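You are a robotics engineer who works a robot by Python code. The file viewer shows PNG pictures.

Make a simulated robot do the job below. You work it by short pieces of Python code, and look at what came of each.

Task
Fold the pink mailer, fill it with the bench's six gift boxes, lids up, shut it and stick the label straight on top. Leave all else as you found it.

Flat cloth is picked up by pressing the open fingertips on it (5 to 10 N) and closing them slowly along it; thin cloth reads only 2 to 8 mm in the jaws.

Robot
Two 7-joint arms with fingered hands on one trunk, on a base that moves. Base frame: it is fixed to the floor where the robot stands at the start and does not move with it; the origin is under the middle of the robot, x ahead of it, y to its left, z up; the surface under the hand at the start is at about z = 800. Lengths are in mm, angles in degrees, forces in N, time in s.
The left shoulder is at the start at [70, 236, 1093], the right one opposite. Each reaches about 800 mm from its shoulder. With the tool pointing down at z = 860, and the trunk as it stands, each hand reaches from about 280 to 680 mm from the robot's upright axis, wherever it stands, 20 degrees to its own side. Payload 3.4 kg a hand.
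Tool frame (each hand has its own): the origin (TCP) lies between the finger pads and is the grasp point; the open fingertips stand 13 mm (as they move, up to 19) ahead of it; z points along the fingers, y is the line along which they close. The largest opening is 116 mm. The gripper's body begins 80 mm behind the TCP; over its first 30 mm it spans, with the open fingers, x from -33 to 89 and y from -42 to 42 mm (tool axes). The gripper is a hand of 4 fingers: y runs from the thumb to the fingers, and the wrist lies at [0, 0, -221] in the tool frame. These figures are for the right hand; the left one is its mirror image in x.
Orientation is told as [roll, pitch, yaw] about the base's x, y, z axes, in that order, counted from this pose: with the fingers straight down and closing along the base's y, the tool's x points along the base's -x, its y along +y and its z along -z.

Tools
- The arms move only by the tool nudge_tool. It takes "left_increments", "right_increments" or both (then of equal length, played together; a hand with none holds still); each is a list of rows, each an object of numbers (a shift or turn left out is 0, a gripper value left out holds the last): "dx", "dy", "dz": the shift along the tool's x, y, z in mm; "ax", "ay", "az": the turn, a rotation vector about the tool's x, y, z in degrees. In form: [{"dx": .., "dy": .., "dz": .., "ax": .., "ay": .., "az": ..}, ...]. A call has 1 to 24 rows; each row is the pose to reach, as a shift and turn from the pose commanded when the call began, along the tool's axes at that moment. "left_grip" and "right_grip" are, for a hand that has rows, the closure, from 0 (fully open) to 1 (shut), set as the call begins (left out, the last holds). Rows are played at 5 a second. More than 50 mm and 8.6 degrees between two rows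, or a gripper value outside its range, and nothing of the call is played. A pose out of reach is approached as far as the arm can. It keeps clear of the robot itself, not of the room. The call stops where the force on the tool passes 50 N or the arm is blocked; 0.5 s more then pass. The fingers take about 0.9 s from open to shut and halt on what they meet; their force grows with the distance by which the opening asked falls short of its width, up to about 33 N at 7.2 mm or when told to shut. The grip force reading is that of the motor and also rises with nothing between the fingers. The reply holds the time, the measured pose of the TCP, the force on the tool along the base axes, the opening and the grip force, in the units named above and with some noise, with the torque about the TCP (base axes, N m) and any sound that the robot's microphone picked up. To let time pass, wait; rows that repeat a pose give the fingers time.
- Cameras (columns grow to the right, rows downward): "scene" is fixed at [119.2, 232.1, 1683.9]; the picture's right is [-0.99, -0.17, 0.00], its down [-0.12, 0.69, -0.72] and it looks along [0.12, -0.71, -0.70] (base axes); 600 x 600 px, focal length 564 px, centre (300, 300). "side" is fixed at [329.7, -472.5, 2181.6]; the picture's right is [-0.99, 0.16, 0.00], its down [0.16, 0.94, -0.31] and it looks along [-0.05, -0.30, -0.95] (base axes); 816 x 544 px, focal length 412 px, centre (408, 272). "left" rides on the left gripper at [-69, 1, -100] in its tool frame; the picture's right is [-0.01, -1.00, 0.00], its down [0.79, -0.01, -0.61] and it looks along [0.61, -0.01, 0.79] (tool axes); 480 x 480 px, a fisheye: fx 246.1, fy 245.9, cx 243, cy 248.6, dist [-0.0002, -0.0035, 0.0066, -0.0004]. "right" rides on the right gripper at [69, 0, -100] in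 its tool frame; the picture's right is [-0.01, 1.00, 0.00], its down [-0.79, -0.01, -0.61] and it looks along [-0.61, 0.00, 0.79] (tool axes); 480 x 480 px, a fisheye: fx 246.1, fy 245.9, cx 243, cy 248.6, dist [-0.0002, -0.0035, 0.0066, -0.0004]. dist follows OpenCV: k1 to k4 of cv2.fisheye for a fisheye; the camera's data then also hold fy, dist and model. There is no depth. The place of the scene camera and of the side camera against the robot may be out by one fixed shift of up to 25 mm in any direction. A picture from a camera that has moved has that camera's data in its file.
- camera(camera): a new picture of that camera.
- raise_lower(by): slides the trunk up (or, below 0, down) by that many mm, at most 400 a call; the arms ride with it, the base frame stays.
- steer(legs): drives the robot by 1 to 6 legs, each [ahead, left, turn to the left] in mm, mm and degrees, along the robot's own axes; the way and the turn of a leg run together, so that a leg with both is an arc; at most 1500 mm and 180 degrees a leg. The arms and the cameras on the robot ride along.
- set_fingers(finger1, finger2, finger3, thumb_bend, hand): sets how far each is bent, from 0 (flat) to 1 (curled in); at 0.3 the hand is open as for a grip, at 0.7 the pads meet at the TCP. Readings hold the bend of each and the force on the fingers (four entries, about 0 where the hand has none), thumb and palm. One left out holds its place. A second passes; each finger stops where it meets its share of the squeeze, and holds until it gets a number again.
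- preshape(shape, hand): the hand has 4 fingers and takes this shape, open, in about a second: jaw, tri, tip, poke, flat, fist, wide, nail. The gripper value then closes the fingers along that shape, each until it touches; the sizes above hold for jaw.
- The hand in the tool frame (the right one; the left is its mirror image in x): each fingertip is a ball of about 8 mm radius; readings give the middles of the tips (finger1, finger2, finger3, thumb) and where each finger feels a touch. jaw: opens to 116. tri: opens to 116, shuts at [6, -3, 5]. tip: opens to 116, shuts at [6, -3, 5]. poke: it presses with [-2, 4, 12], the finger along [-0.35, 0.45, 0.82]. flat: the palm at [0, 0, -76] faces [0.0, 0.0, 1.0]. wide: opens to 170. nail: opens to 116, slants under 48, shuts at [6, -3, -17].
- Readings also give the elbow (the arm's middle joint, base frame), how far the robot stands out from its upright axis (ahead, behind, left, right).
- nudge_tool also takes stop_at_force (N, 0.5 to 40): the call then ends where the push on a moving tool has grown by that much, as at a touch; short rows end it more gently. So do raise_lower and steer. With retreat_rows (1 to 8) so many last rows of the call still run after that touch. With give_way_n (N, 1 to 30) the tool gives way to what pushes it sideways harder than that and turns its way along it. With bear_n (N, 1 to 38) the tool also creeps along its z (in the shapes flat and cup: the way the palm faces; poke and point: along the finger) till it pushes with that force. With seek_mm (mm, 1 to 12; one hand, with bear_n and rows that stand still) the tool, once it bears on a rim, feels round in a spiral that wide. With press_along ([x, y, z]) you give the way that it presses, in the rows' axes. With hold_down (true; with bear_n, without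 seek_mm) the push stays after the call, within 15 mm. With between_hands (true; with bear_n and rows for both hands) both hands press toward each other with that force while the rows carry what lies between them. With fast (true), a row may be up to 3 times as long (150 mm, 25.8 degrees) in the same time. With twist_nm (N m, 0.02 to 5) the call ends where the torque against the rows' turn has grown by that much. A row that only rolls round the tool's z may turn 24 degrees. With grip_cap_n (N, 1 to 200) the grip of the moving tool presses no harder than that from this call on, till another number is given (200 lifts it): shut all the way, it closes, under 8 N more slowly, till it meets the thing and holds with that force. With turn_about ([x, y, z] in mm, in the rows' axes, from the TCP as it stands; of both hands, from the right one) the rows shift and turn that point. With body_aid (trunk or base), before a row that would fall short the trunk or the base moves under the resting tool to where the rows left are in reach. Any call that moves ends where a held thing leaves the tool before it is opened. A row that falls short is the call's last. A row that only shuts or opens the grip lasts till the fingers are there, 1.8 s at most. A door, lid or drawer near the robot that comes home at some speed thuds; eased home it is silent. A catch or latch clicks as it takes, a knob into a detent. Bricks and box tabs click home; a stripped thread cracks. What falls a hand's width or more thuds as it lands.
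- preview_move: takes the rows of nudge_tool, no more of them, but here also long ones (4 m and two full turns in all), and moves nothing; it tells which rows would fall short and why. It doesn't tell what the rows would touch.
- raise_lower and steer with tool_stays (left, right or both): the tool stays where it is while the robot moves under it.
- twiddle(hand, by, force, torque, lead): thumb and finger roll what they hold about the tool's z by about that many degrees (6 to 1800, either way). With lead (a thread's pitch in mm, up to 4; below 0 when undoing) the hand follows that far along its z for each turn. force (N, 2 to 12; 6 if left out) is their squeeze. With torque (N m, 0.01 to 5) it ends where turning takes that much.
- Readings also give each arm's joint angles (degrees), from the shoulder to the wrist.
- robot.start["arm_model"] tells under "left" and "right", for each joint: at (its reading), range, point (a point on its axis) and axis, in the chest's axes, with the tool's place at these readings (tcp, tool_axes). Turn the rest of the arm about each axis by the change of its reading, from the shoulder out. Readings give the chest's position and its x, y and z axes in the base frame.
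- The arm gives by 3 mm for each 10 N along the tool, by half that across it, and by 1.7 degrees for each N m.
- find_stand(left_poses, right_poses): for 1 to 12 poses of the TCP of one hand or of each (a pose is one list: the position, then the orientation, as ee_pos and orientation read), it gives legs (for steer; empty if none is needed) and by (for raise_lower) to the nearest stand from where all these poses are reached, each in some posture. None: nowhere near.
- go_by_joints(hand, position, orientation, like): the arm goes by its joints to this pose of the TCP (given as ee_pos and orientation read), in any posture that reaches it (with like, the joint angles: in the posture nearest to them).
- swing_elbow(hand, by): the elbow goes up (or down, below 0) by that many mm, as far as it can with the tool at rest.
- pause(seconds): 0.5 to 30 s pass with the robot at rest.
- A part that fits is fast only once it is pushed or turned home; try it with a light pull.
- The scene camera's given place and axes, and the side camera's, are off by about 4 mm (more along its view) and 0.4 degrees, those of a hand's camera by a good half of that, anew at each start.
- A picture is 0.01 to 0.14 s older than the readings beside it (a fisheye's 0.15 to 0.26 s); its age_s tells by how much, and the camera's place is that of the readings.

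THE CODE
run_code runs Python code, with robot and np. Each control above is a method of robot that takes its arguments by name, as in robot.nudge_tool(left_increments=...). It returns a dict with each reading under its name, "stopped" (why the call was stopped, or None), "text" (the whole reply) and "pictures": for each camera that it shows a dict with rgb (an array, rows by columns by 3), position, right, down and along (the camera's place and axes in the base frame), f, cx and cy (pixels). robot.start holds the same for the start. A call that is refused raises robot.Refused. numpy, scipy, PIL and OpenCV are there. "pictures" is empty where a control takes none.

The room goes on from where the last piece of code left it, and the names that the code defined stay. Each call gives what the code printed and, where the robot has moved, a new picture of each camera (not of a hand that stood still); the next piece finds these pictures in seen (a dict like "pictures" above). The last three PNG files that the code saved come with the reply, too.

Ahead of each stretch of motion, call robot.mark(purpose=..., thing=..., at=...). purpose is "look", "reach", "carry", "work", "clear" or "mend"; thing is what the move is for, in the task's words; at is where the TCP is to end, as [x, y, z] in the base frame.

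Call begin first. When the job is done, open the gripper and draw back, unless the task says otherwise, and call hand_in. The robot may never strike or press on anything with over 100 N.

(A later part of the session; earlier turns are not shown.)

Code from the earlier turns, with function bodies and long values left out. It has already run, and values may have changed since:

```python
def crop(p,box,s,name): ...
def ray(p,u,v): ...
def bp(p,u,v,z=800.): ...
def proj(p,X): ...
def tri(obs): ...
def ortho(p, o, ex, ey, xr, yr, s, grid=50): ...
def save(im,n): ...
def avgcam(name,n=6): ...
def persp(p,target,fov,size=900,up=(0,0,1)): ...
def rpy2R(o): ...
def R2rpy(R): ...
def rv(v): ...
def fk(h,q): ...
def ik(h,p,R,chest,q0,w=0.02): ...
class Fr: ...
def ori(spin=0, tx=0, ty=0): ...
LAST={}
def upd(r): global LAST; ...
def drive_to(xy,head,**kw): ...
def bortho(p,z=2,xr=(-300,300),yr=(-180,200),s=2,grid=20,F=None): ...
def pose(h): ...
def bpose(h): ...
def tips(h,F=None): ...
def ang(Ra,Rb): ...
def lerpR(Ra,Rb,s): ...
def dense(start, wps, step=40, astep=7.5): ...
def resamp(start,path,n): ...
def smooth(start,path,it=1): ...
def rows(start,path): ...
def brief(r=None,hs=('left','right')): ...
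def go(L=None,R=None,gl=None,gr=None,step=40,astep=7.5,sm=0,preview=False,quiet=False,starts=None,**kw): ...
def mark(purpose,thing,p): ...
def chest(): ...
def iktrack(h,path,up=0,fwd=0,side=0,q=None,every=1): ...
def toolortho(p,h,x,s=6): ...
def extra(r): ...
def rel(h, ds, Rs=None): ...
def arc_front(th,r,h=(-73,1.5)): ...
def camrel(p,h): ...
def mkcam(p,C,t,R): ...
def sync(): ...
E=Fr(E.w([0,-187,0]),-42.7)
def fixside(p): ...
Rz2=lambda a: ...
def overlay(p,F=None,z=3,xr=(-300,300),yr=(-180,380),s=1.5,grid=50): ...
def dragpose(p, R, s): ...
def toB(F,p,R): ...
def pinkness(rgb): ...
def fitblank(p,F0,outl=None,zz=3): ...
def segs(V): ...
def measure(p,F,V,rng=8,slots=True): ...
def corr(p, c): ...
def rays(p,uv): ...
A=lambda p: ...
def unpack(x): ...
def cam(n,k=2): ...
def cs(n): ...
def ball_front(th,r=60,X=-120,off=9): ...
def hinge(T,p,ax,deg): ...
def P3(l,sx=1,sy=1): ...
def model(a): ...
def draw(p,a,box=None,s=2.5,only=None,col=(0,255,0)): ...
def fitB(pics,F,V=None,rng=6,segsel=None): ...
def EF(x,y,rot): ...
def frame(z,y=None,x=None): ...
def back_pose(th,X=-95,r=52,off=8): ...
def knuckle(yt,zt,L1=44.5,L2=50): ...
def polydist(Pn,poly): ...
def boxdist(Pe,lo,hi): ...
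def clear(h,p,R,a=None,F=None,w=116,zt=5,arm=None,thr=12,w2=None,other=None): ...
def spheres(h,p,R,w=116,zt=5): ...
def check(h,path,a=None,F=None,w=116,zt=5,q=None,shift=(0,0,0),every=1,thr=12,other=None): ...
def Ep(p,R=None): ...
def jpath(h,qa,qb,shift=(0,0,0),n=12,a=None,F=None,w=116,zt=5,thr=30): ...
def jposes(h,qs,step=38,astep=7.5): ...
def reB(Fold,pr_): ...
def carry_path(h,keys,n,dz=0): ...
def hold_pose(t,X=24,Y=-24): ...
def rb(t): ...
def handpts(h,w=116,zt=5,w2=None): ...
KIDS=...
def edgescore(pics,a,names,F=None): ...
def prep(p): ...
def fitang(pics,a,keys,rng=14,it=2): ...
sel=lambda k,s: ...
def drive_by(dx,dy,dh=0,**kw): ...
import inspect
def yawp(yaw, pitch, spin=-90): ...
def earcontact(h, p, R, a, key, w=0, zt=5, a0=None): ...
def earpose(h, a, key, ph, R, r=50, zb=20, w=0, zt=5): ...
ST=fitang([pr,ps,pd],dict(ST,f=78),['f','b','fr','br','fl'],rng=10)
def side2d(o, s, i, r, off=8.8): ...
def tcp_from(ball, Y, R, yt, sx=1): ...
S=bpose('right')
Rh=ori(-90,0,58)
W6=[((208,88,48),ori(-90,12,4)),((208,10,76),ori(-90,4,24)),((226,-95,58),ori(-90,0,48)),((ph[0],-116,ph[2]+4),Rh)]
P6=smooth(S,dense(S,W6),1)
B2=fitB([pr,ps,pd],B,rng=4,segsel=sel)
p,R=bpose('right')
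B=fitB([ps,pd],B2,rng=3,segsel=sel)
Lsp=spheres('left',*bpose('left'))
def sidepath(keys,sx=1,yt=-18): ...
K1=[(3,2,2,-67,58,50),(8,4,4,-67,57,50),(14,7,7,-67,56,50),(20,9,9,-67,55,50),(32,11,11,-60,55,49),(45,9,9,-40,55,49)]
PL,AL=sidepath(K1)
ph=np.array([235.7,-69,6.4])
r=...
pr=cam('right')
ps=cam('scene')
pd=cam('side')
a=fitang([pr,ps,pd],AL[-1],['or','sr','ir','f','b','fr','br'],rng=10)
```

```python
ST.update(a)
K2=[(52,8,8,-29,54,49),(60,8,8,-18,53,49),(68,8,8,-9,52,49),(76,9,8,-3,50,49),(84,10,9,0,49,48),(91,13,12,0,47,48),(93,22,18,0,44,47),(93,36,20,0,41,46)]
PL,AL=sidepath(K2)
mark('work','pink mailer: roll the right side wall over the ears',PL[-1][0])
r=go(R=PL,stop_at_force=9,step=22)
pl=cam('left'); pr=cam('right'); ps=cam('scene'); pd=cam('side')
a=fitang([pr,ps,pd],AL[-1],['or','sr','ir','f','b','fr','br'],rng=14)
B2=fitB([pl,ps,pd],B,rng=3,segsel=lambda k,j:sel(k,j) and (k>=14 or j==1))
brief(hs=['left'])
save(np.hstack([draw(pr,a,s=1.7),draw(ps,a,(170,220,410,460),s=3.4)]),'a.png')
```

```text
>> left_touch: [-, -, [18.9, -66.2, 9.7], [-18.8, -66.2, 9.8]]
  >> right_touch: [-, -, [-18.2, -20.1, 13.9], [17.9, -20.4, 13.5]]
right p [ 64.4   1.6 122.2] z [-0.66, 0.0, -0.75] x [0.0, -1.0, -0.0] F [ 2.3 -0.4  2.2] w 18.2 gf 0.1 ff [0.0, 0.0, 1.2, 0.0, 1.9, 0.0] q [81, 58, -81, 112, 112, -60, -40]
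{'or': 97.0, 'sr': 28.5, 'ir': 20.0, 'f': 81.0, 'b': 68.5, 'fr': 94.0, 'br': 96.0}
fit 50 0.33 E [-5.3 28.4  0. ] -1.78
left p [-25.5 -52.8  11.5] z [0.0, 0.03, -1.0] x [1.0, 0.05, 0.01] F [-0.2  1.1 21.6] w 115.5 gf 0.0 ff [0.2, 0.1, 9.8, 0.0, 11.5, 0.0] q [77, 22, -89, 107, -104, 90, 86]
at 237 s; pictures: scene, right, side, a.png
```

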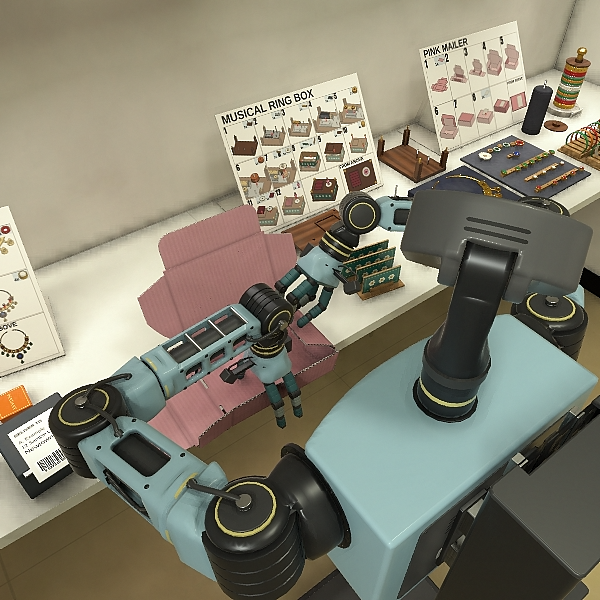

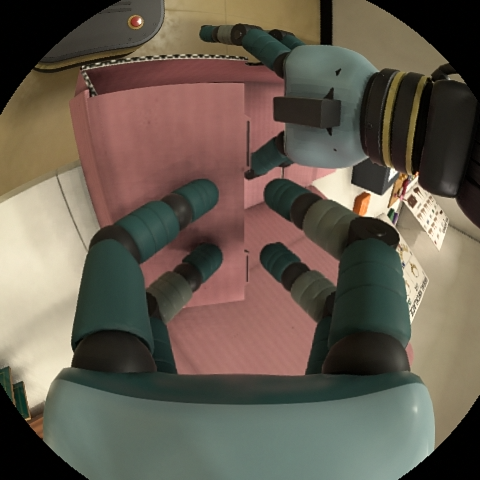

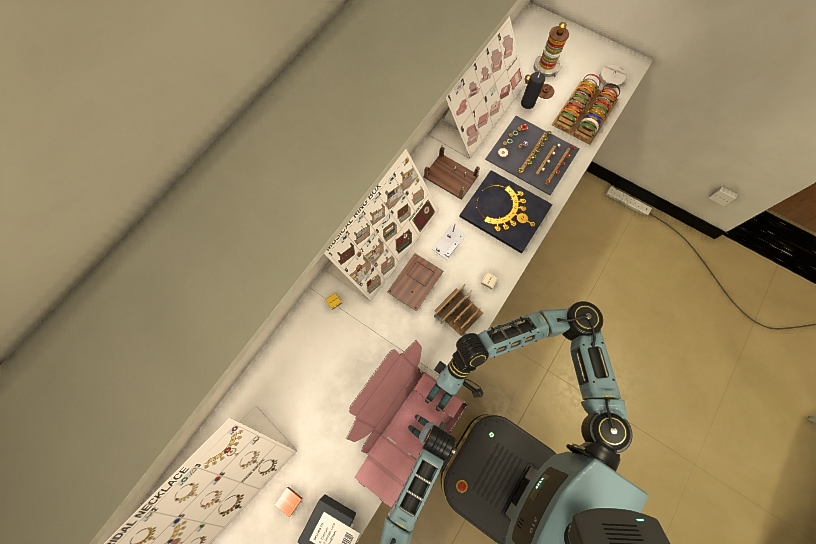

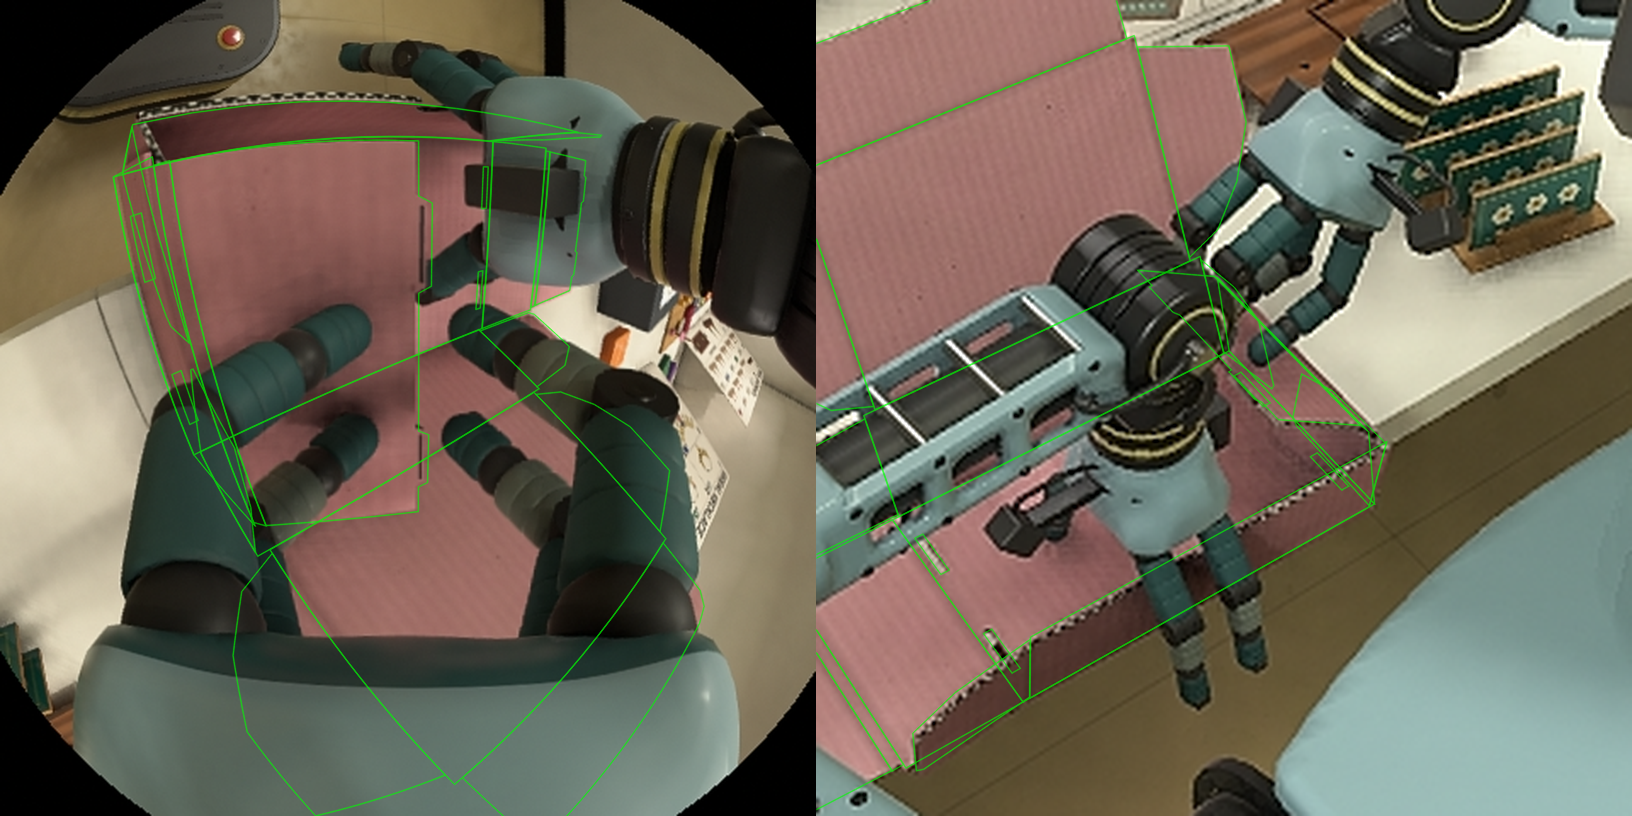

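```python
ST.update(a); B=Fr(B.w(B.l(B2.o)*0.6),B.head+0.6*(B2.head-B.head))
Lsp=spheres('left',*bpose('left')); S=bpose('right')
K3=[(97,38,21,4,37,44),(97,48,22,8,30,38),(97,51,22,10,20,28)]
PL,AL=sidepath(K3)
P_,A_=sidepath([(97,52,22,12,10,50),(96,57,22,12,6,47)],yt=18); PL+=P_; AL+=A_
q=check('right',PL,AL,w=20,other=Lsp,thr=12)
r=go(R=PL,preview=True,step=22)
```

```text
0 [ 55.   4. 116.] [83, 53, -83, 110, 108, -63, -37]  {'tip-ir': 11}
1 [ 54.   8. 104.] [86, 49, -85, 108, 104, -67, -33]  {'tip-ir': 11}
2 [61. 10. 98.] [90, 44, -88, 106, 100, -74, -28]  {'tip-ir': 6}
3 [73. 12. 92.] [93, 39, -91, 104, 97, -81, -25]  {'fing-br': 10, 'tip-br': 9, 'fing-sr': 11, 'tip-sr': 7, 'fing-ir': 9, 'tip-ir': 7}
4 [75. 12. 89.] [94, 37, -93, 103, 96, -84, -23]  {'fing-br': 8, 'tip-br': 6, 'tip-or': 11, 'fing-sr': 10, 'tip-sr': 5, 'fing-ir': 9, 'tip-ir': 5}
7 rows; every row is in reach
right fingertips at the last pose, as now bent (base frame): [[248.0, -472.0, 886.0], [275.0, -499.0, 886.0], [250.0, -524.0, 882.0], [223.0, -497.0, 882.0]]
at 237 s; pictures: scene, side
```

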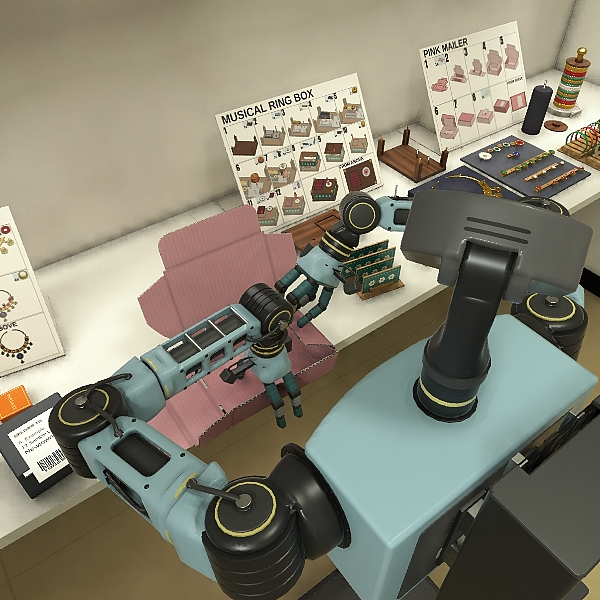

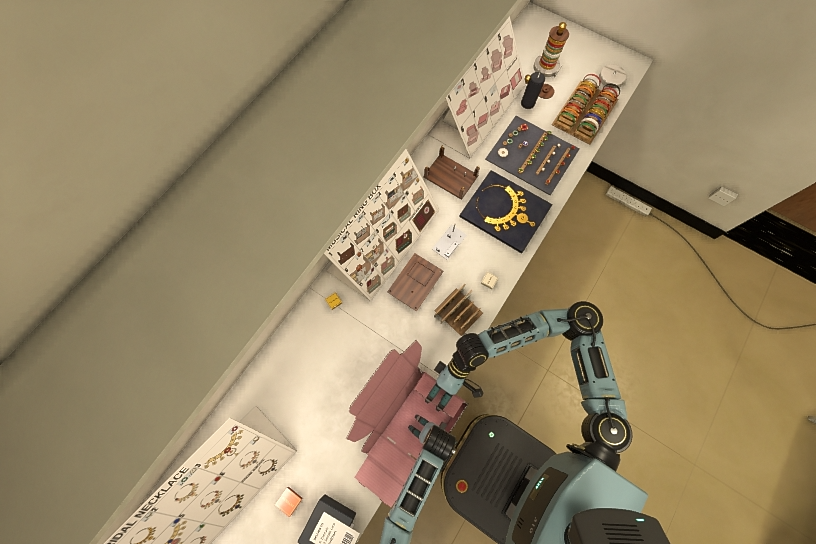

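```python
r=go(R=PL,stop_at_force=12,step=22)
pl=cam('left'); pr=cam('right'); ps=cam('scene'); pd=cam('side')
a=fitang([pr,ps,pd],AL[-1],['sr','ir','or','f','b'],rng=14)
brief(hs=['left'])
save(np.hstack([draw(pr,a,s=1.7),draw(ps,a,(170,220,410,460),s=3.4)]),'a.png')
save(np.hstack([draw(pl,a,s=1.7),draw(pd,a,(360,330,500,470),s=816/140)]),'b.png')
```

```text
>> left_touch: [[-18.6, 32.0, -58.2], -, [19.2, -66.1, 9.4], [-19.2, -65.6, 11.1]]
  >> right_touch: [-, -, [-18.2, -24.1, 15.0], [20.0, -25.3, 14.8]]
  >> stopped in row 7 (right hand): the force on the tool changed by as much as was asked; the commanded pose now lies on the row's line, as far along as the tool got
STOPPED: stopped in row 7 (right hand): the force on the tool changed by as much as was asked; the commanded pose now lies on the row's line, as far along as the tool got
right p [68.3 11.9 97.6] z [-0.17, 0.0, -0.99] x [0.0, -1.0, -0.0] F [ 2.  -0.9  5.2] w 22.4 gf 0.1 ff [0.0, 0.0, 0.9, 0.1, 4.3, 0.0] q [94, 38, -91, 104, 98, -82, -24]
{'sr': 43.0, 'ir': 29.0, 'or': 96.0, 'f': 79.5, 'b': 71.0}
left p [-25.3 -53.9  11.4] z [0.0, 0.03, -1.0] x [1.0, 0.04, 0.0] F [ 0.6  0.2 21.4] w 115.4 gf 0.0 ff [0.7, 0.1, 9.4, 0.0, 11.5, 0.0] q [78, 22, -88, 107, -104, 90, 86]
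at 240 s; pictures: scene, right, side, a.png, b.png
```

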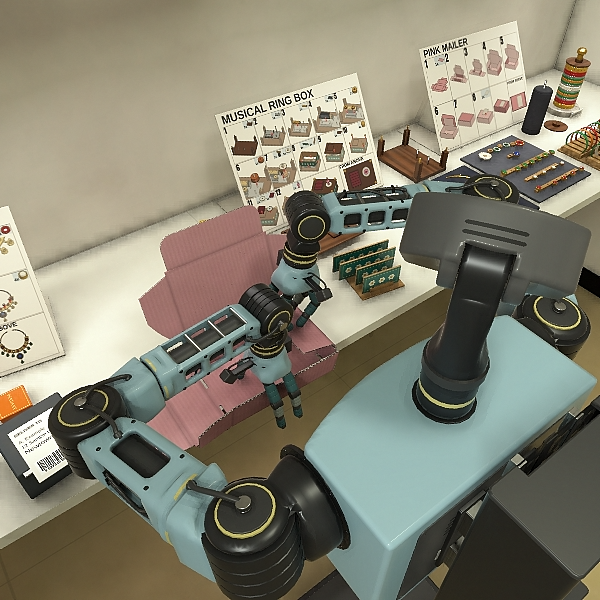

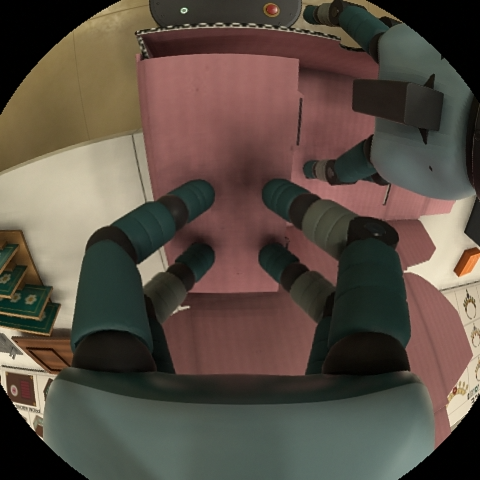

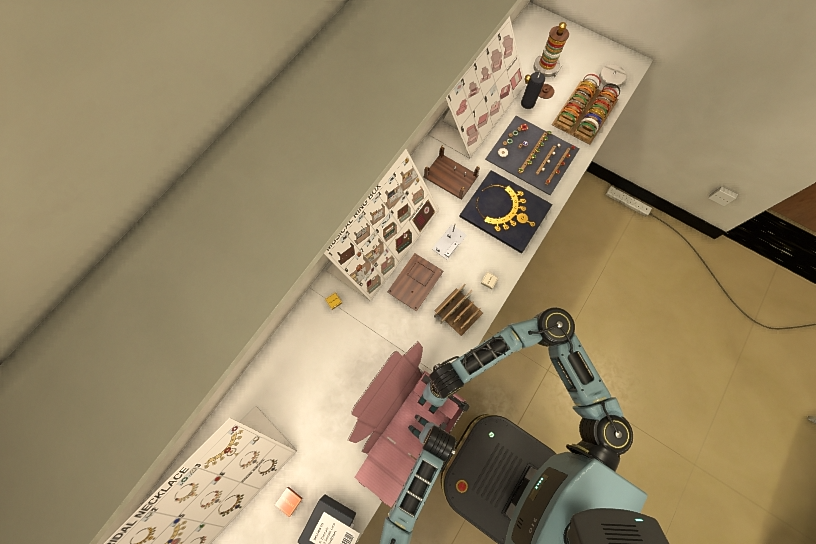

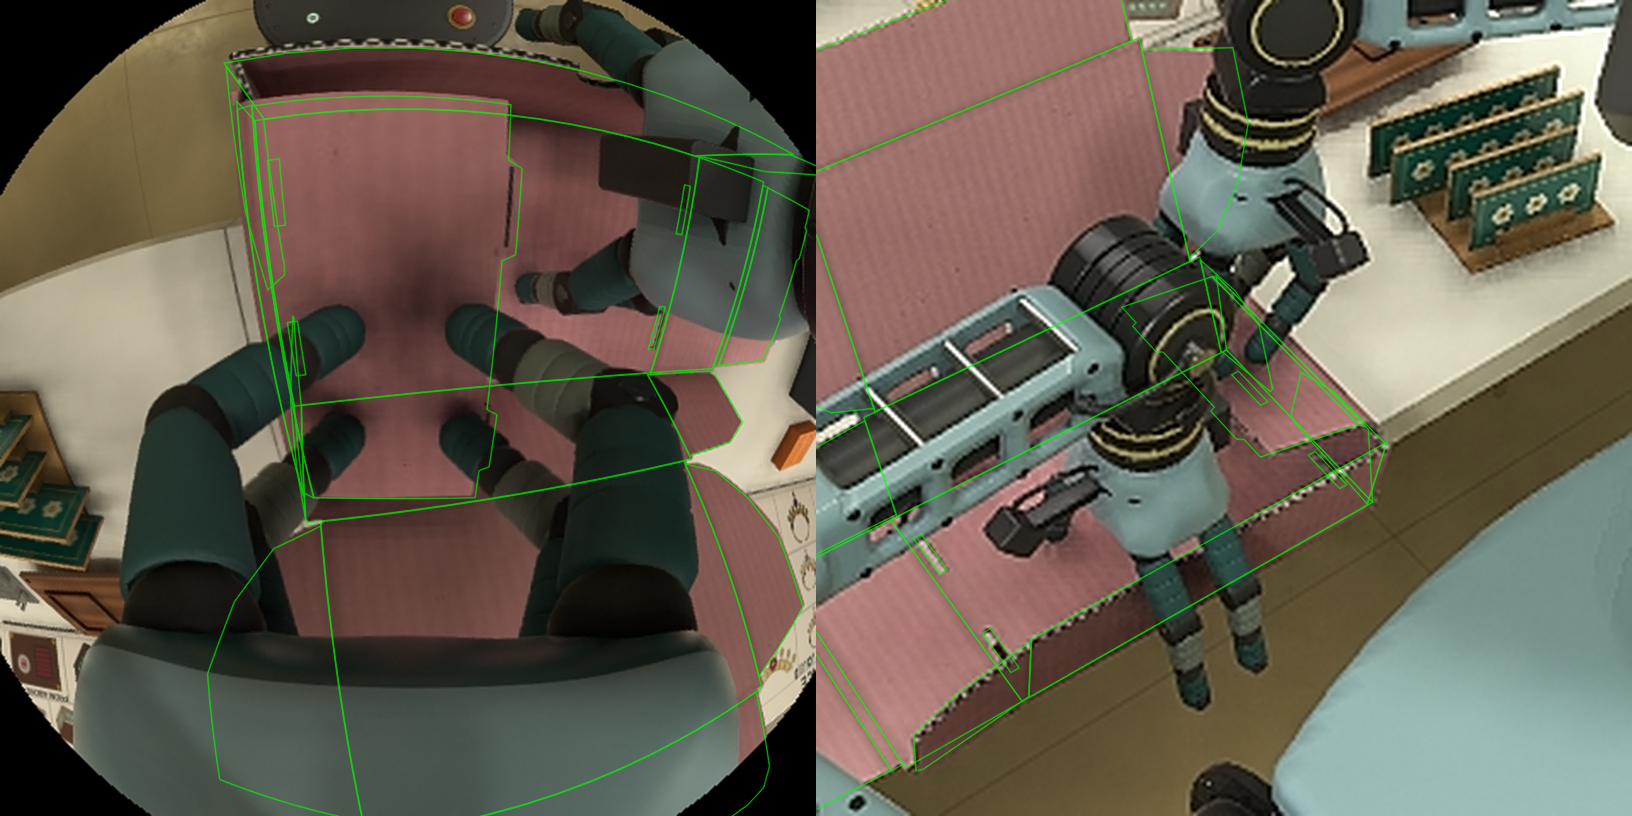

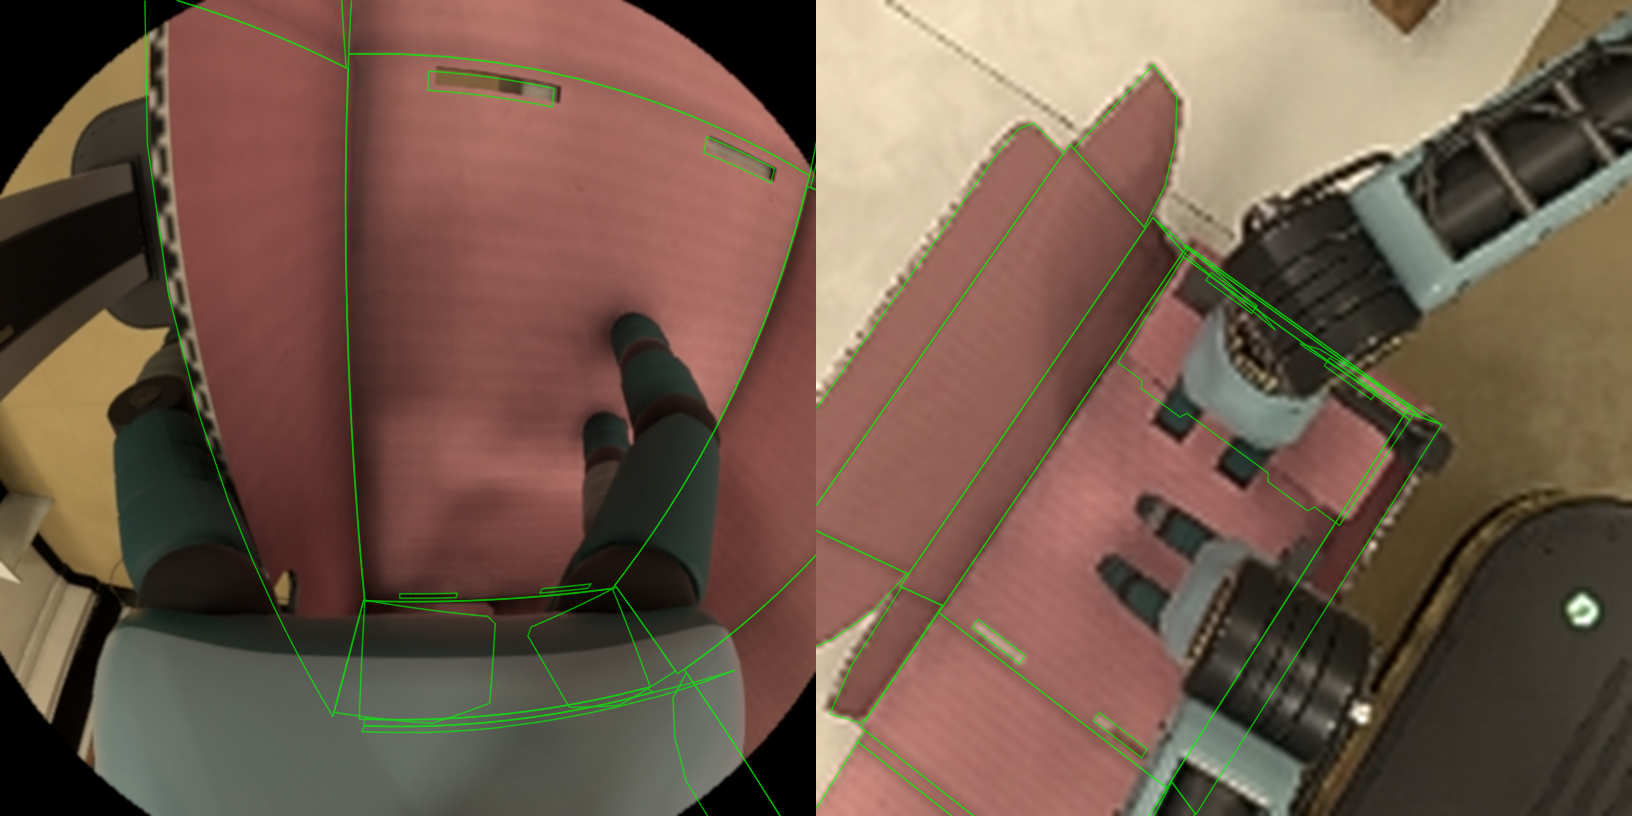

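```python
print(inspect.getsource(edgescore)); print(KIDS)
pr=cam('right',4); pl=cam('left',4)
p,R=bpose('right'); print([ (p+R@np.array(t)).round(1) for t in LAST['right_fingertips']])
pp=[prep(x) for x in (pr,ps,pd)]
res=[]
for o in (94,95,96,97,98,99):
    for s in range(15,70,4):
        for tot in range(162,178,2):
            res.append((edgescore(pp,dict(a,**{'or':o,'sr':s,'ir':tot-o-s}),['or','sr','ir']),o,s,tot))
res.sort(reverse=True); print([(round(float(x[0]),1),)+x[1:] for x in res[:10]])
crop(pr,(110,10,330,330),4,'a.png'); crop(pl,(150,300,400,400),6,'b.png'); crop(ps,(270,290,350,390),10,'c.png')
```

```text
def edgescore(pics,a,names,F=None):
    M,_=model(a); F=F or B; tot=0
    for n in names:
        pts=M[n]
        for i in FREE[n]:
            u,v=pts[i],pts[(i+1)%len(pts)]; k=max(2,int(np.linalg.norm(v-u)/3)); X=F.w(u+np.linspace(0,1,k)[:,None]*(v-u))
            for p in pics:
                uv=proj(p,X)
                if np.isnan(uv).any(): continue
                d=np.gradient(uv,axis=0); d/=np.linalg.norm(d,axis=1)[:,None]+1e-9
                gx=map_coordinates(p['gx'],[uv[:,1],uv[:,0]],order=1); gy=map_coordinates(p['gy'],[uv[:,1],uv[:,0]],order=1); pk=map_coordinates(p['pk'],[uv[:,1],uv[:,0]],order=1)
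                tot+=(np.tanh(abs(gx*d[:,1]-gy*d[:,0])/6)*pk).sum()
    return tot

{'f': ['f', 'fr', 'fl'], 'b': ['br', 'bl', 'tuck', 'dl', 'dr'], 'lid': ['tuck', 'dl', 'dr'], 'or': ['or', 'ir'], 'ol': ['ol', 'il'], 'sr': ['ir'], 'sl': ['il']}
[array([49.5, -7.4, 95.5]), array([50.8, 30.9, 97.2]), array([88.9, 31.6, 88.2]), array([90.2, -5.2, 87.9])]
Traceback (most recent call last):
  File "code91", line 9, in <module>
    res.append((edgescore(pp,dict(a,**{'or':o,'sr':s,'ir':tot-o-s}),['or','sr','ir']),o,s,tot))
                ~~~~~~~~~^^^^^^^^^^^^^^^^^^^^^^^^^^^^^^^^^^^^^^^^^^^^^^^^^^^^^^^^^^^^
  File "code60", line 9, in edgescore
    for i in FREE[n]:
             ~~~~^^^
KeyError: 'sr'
at 240 s; pictures: none, as the robot has not moved
```

```python
res=[]
for o in (93,94,95,96,97,98,99):
    for s in range(15,70,4):
        for tot in range(162,178,2):
            res.append((edgescore(pp,dict(a,**{'or':o,'sr':s,'ir':tot-o-s}),['or','ir']),o,s,tot))
res.sort(reverse=True); print([(round(float(x[0]),1),)+x[1:] for x in res[:10]])
crop(pr,(110,10,330,330),4,'a.png'); crop(pl,(150,300,400,400),6,'b.png'); crop(ps,(270,290,350,390),10,'c.png')
```

```text
[(121.1, 97, 15, 170), (120.1, 94, 63, 162), (119.9, 96, 27, 170), (119.2, 96, 23, 170), (118.4, 96, 19, 164), (118.2, 96, 15, 164), (118.2, 96, 19, 170), (118.1, 93, 67, 162), (117.9, 97, 19, 170), (117.9, 94, 59, 164)]
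at 240 s; pictures: a.png, b.png, c.png
```

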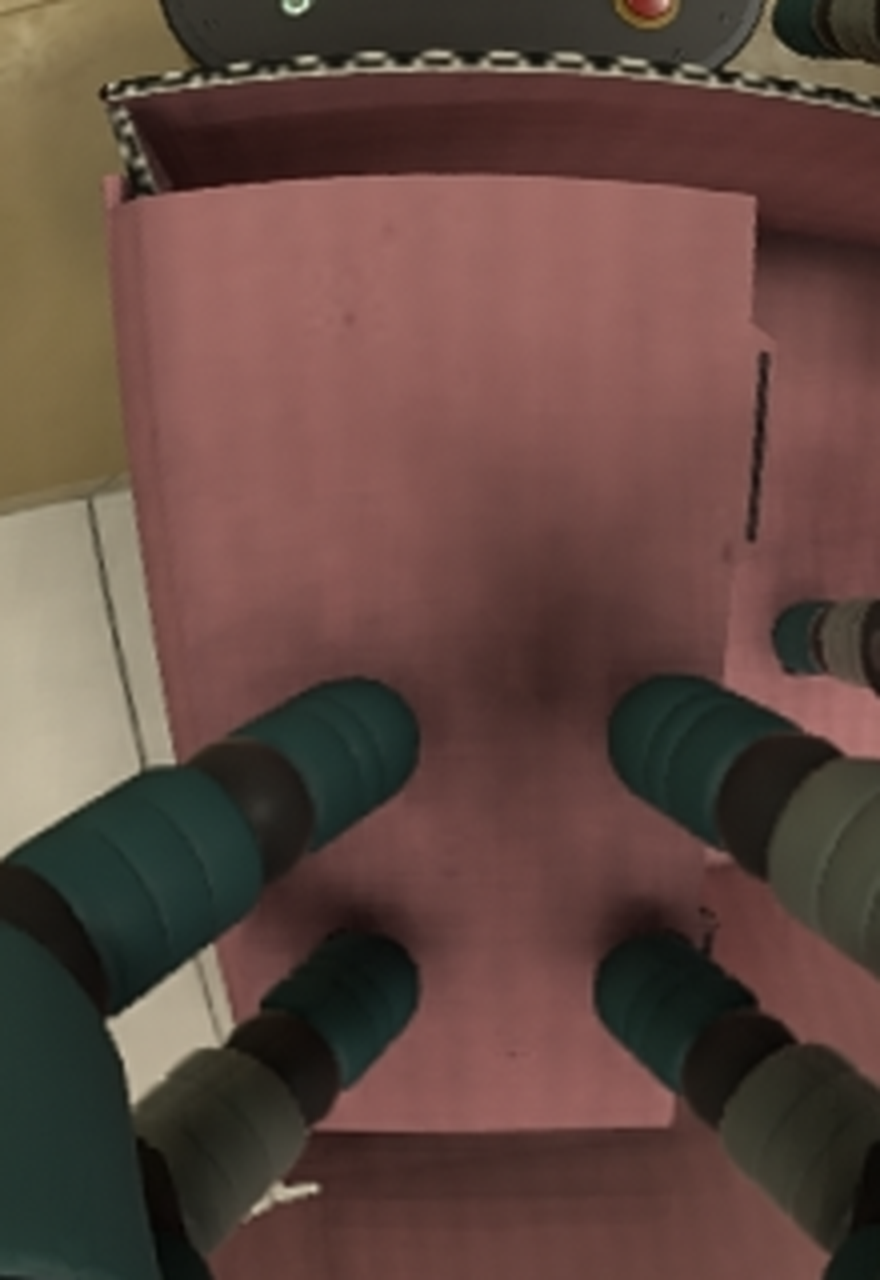

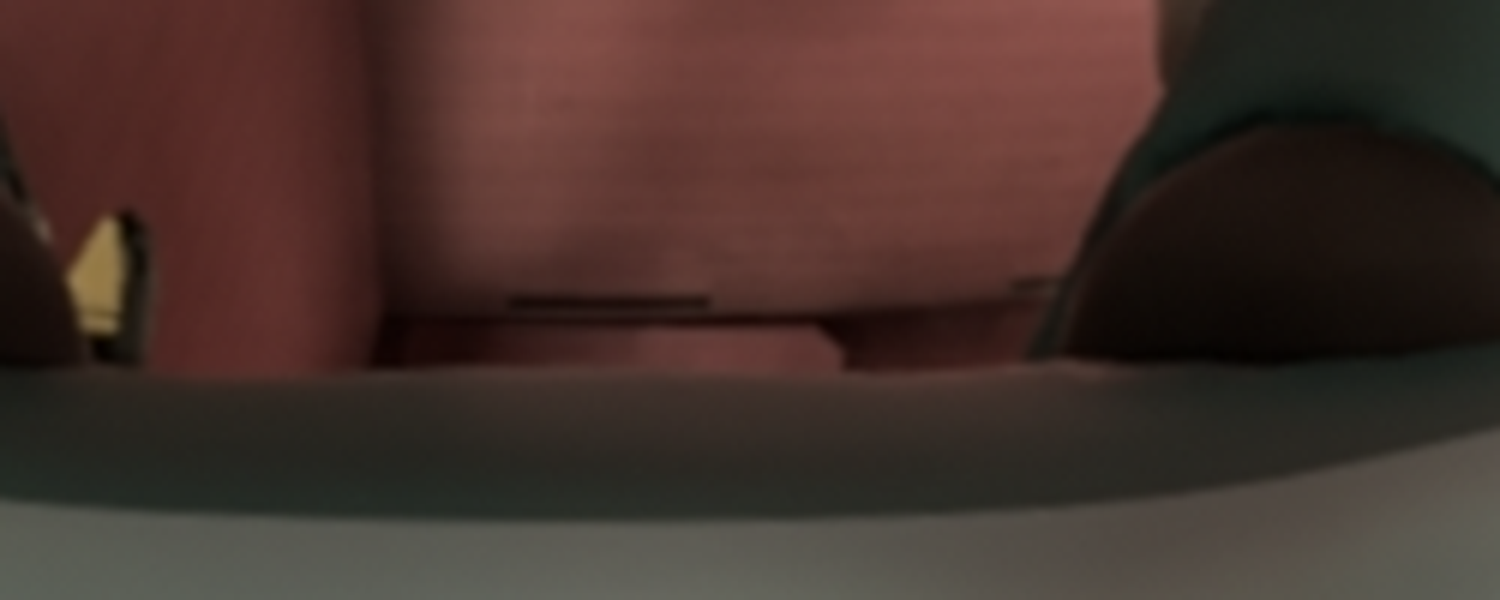

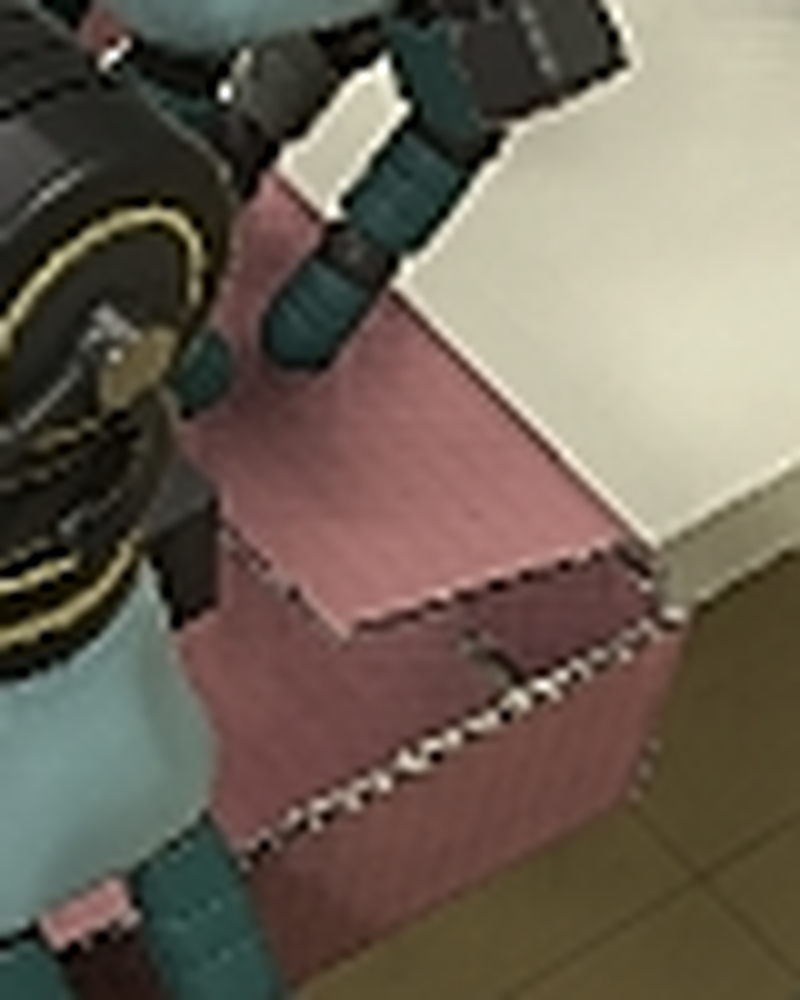

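```python
ST.update(a); ST.update({'or':96.5,'sr':22,'ir':51.5})
p,R=bpose('right'); dn=(R.T@[0,0,-1]).round(3).tolist()
mark('work','pink mailer: press the right wall top down',p+[10,0,-8])
path=[(p+[4,0,-0.5],R),(p+[8,0,-1],R),(p+[10,0,-1.5],R)]+[(p+[10,0,-1.5],R)]*10
r=go(R=path,bear_n=18,press_along=dn)
pl=cam('left'); pr=cam('right'); ps=cam('scene'); pd=cam('side')
a=fitang([pr,ps,pd],ST,['b','f','or','sr','ir'],rng=14)
brief(hs=['left']); p,R=bpose('right'); print([ (p+R@np.array(t)).round(1) for t in LAST['right_fingertips']])
save(np.hstack([draw(pr,a,s=1.7),draw(ps,a,(170,220,410,460),s=3.4)]),'a.png')
```

```text
>> left_touch: [-, -, [18.5, -65.7, 11.1], [-18.8, -66.0, 9.9]]
  >> right_touch: [-, [-18.2, 18.7, 13.7], [-17.9, -19.7, 14.6], [17.8, -22.4, 13.8]]
right p [75.  11.8 95.7] z [-0.17, 0.0, -0.99] x [0.0, -1.0, -0.0] F [-3.5  0.2 18.4] w 21.5 gf 0.1 ff [0.3, 0.9, 5.6, 0.1, 11.6, 0.0] q [94, 40, -91, 104, 97, -82, -25]
{'b': 70.5, 'f': 80.0, 'or': 93.0, 'sr': 23.5, 'ir': 52.0}
left p [-23.4 -56.1  11.2] z [0.0, 0.04, -1.0] x [1.0, 0.04, 0.01] F [ 1.8  1.2 21.8] w 115.3 gf 0.0 ff [0.0, 0.0, 10.7, 0.0, 11.3, 0.0] q [78, 22, -88, 107, -104, 90, 86]
[array([56.1, -7.4, 93.5]), array([56.6, 30.2, 94.1]), array([93.5, 30.7, 87.1]), array([93.8, -6.8, 87.7])]
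at 243 s; pictures: scene, right, side, a.png
```

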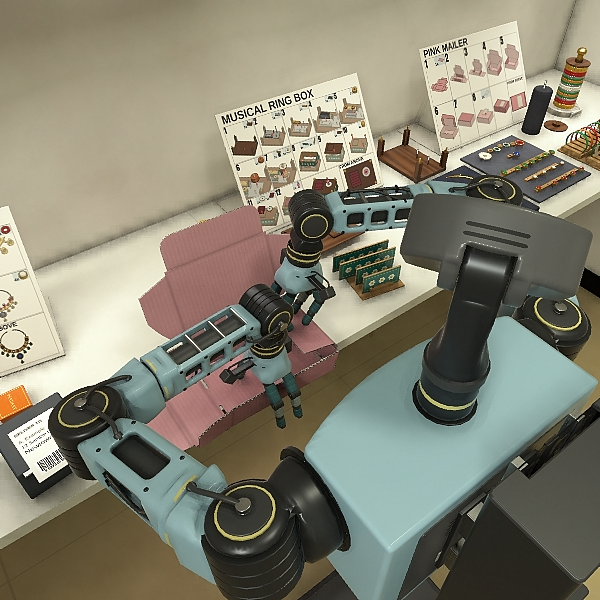

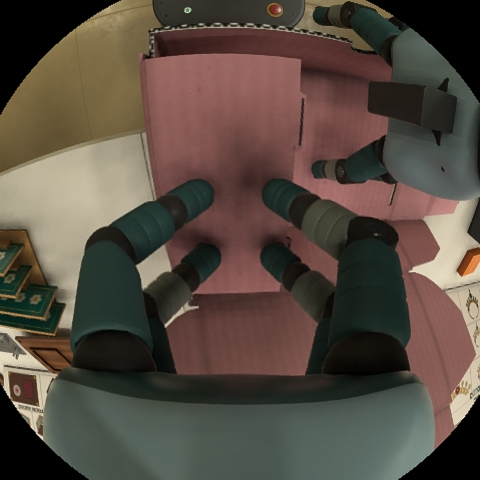

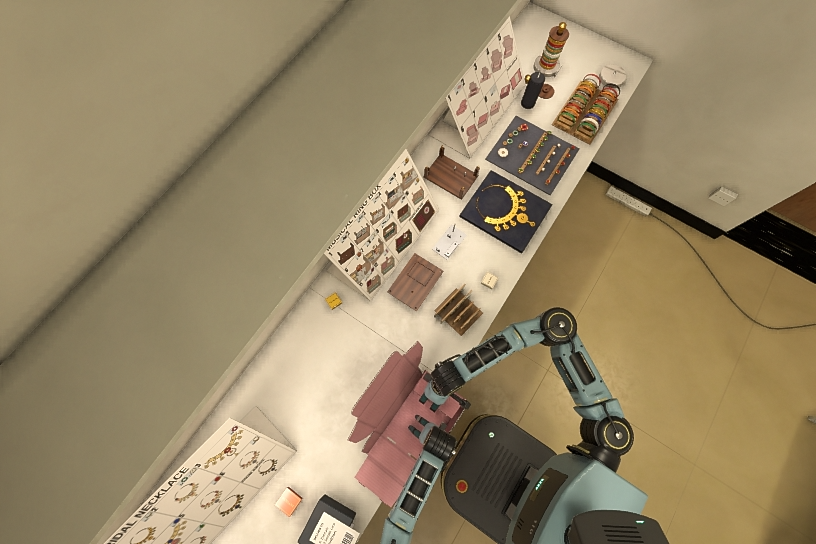

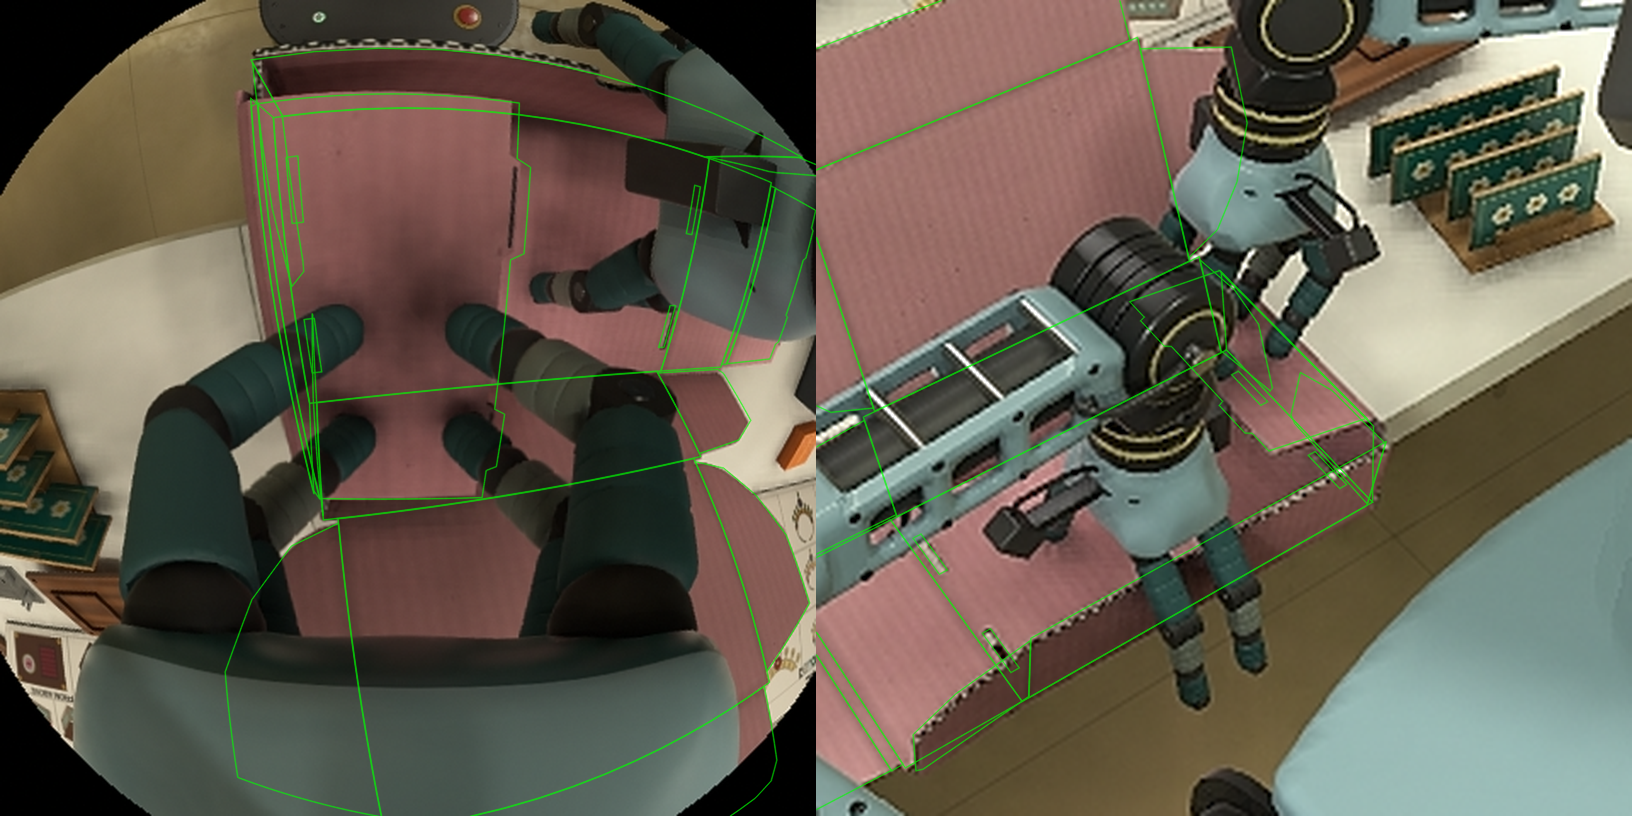

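```python
p,R=bpose('right'); dn=(R.T@[0,0,-1]).round(3).tolist()
mark('work','pink mailer: hold the right wall top down',p+[10,0,-2])
r=go(R=[(p+[1,0,4.5],R),(p+[9,0,3],R)])
p,R=bpose('right')
r=go(R=[(p+[0,0,-2],R)]*6,bear_n=25,press_along=dn,hold_down=True)
pl=cam('left'); pr=cam('right'); ps=cam('scene'); pd=cam('side')
a=fitang([pr,ps,pd],dict(ST,**{'or':93}),['b','f','or','sr','ir'],rng=8)
B2=fitB([ps,pd],B,rng=3,segsel=lambda k,j:sel(k,j) and (k>=14 or j==1))
brief(hs=['left']); p,R=bpose('right'); print([ (p+R@np.array(t)).round(1) for t in LAST['right_fingertips']])
save(np.hstack([draw(pr,a,s=1.7),draw(ps,a,(170,220,410,460),s=3.4)]),'a.png')
```

```text
>> left_touch: [[-18.9, 31.3, -58.7], -, [18.7, -66.7, 9.6], [-18.8, -66.3, 9.5]]
  >> right_touch: [[19.4, 19.6, 14.1], -, [-19.0, -22.8, 14.8], [17.1, -21.7, 15.3]]
right p [85.5 12.2 96.8] z [-0.17, 0.0, -0.99] x [0.0, -1.0, -0.0] F [-1.8  0.3 12.2] w 20.5 gf 0.0 ff [4.1, 0.0, 2.4, 0.0, 5.1, 0.1] q [94, 42, -90, 105, 97, -82, -26]
  >> left_touch: [-, -, [19.8, -66.9, 10.0], [-18.7, -65.8, 10.6]]
  >> right_touch: [-, -, [-16.7, -16.5, 13.0], [20.9, -17.7, 12.7]]
right p [85.  12.8 93. ] z [-0.17, 0.01, -0.99] x [-0.0, -1.0, -0.01] F [-4.   2.8 25.8] w 19.2 gf 0.0 ff [0.1, 0.0, 11.9, 0.0, 12.9, 0.0] q [93, 41, -90, 105, 97, -82, -26]
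{'b': 72.0, 'f': 79.5, 'or': 96.0, 'sr': 23.0, 'ir': 51.5}
fit 36 0.3 E [-5.5 30.4  0. ] -1.21
left p [-23.5 -56.2  11. ] z [0.01, 0.03, -1.0] x [1.0, 0.04, 0.01] F [ 1.8  0.8 21.5] w 115.5 gf 0.0 ff [0.0, 0.1, 11.0, 0.0, 10.4, 0.0] q [78, 22, -88, 107, -104, 90, 86]
[array([66.9, -5.5, 92.2]), array([66.8, 31.8, 91.3]), array([100.6,  32. ,  86.6]), array([98.9, -5.1, 86.5])]
at 246 s; pictures: scene, right, side, a.png
```

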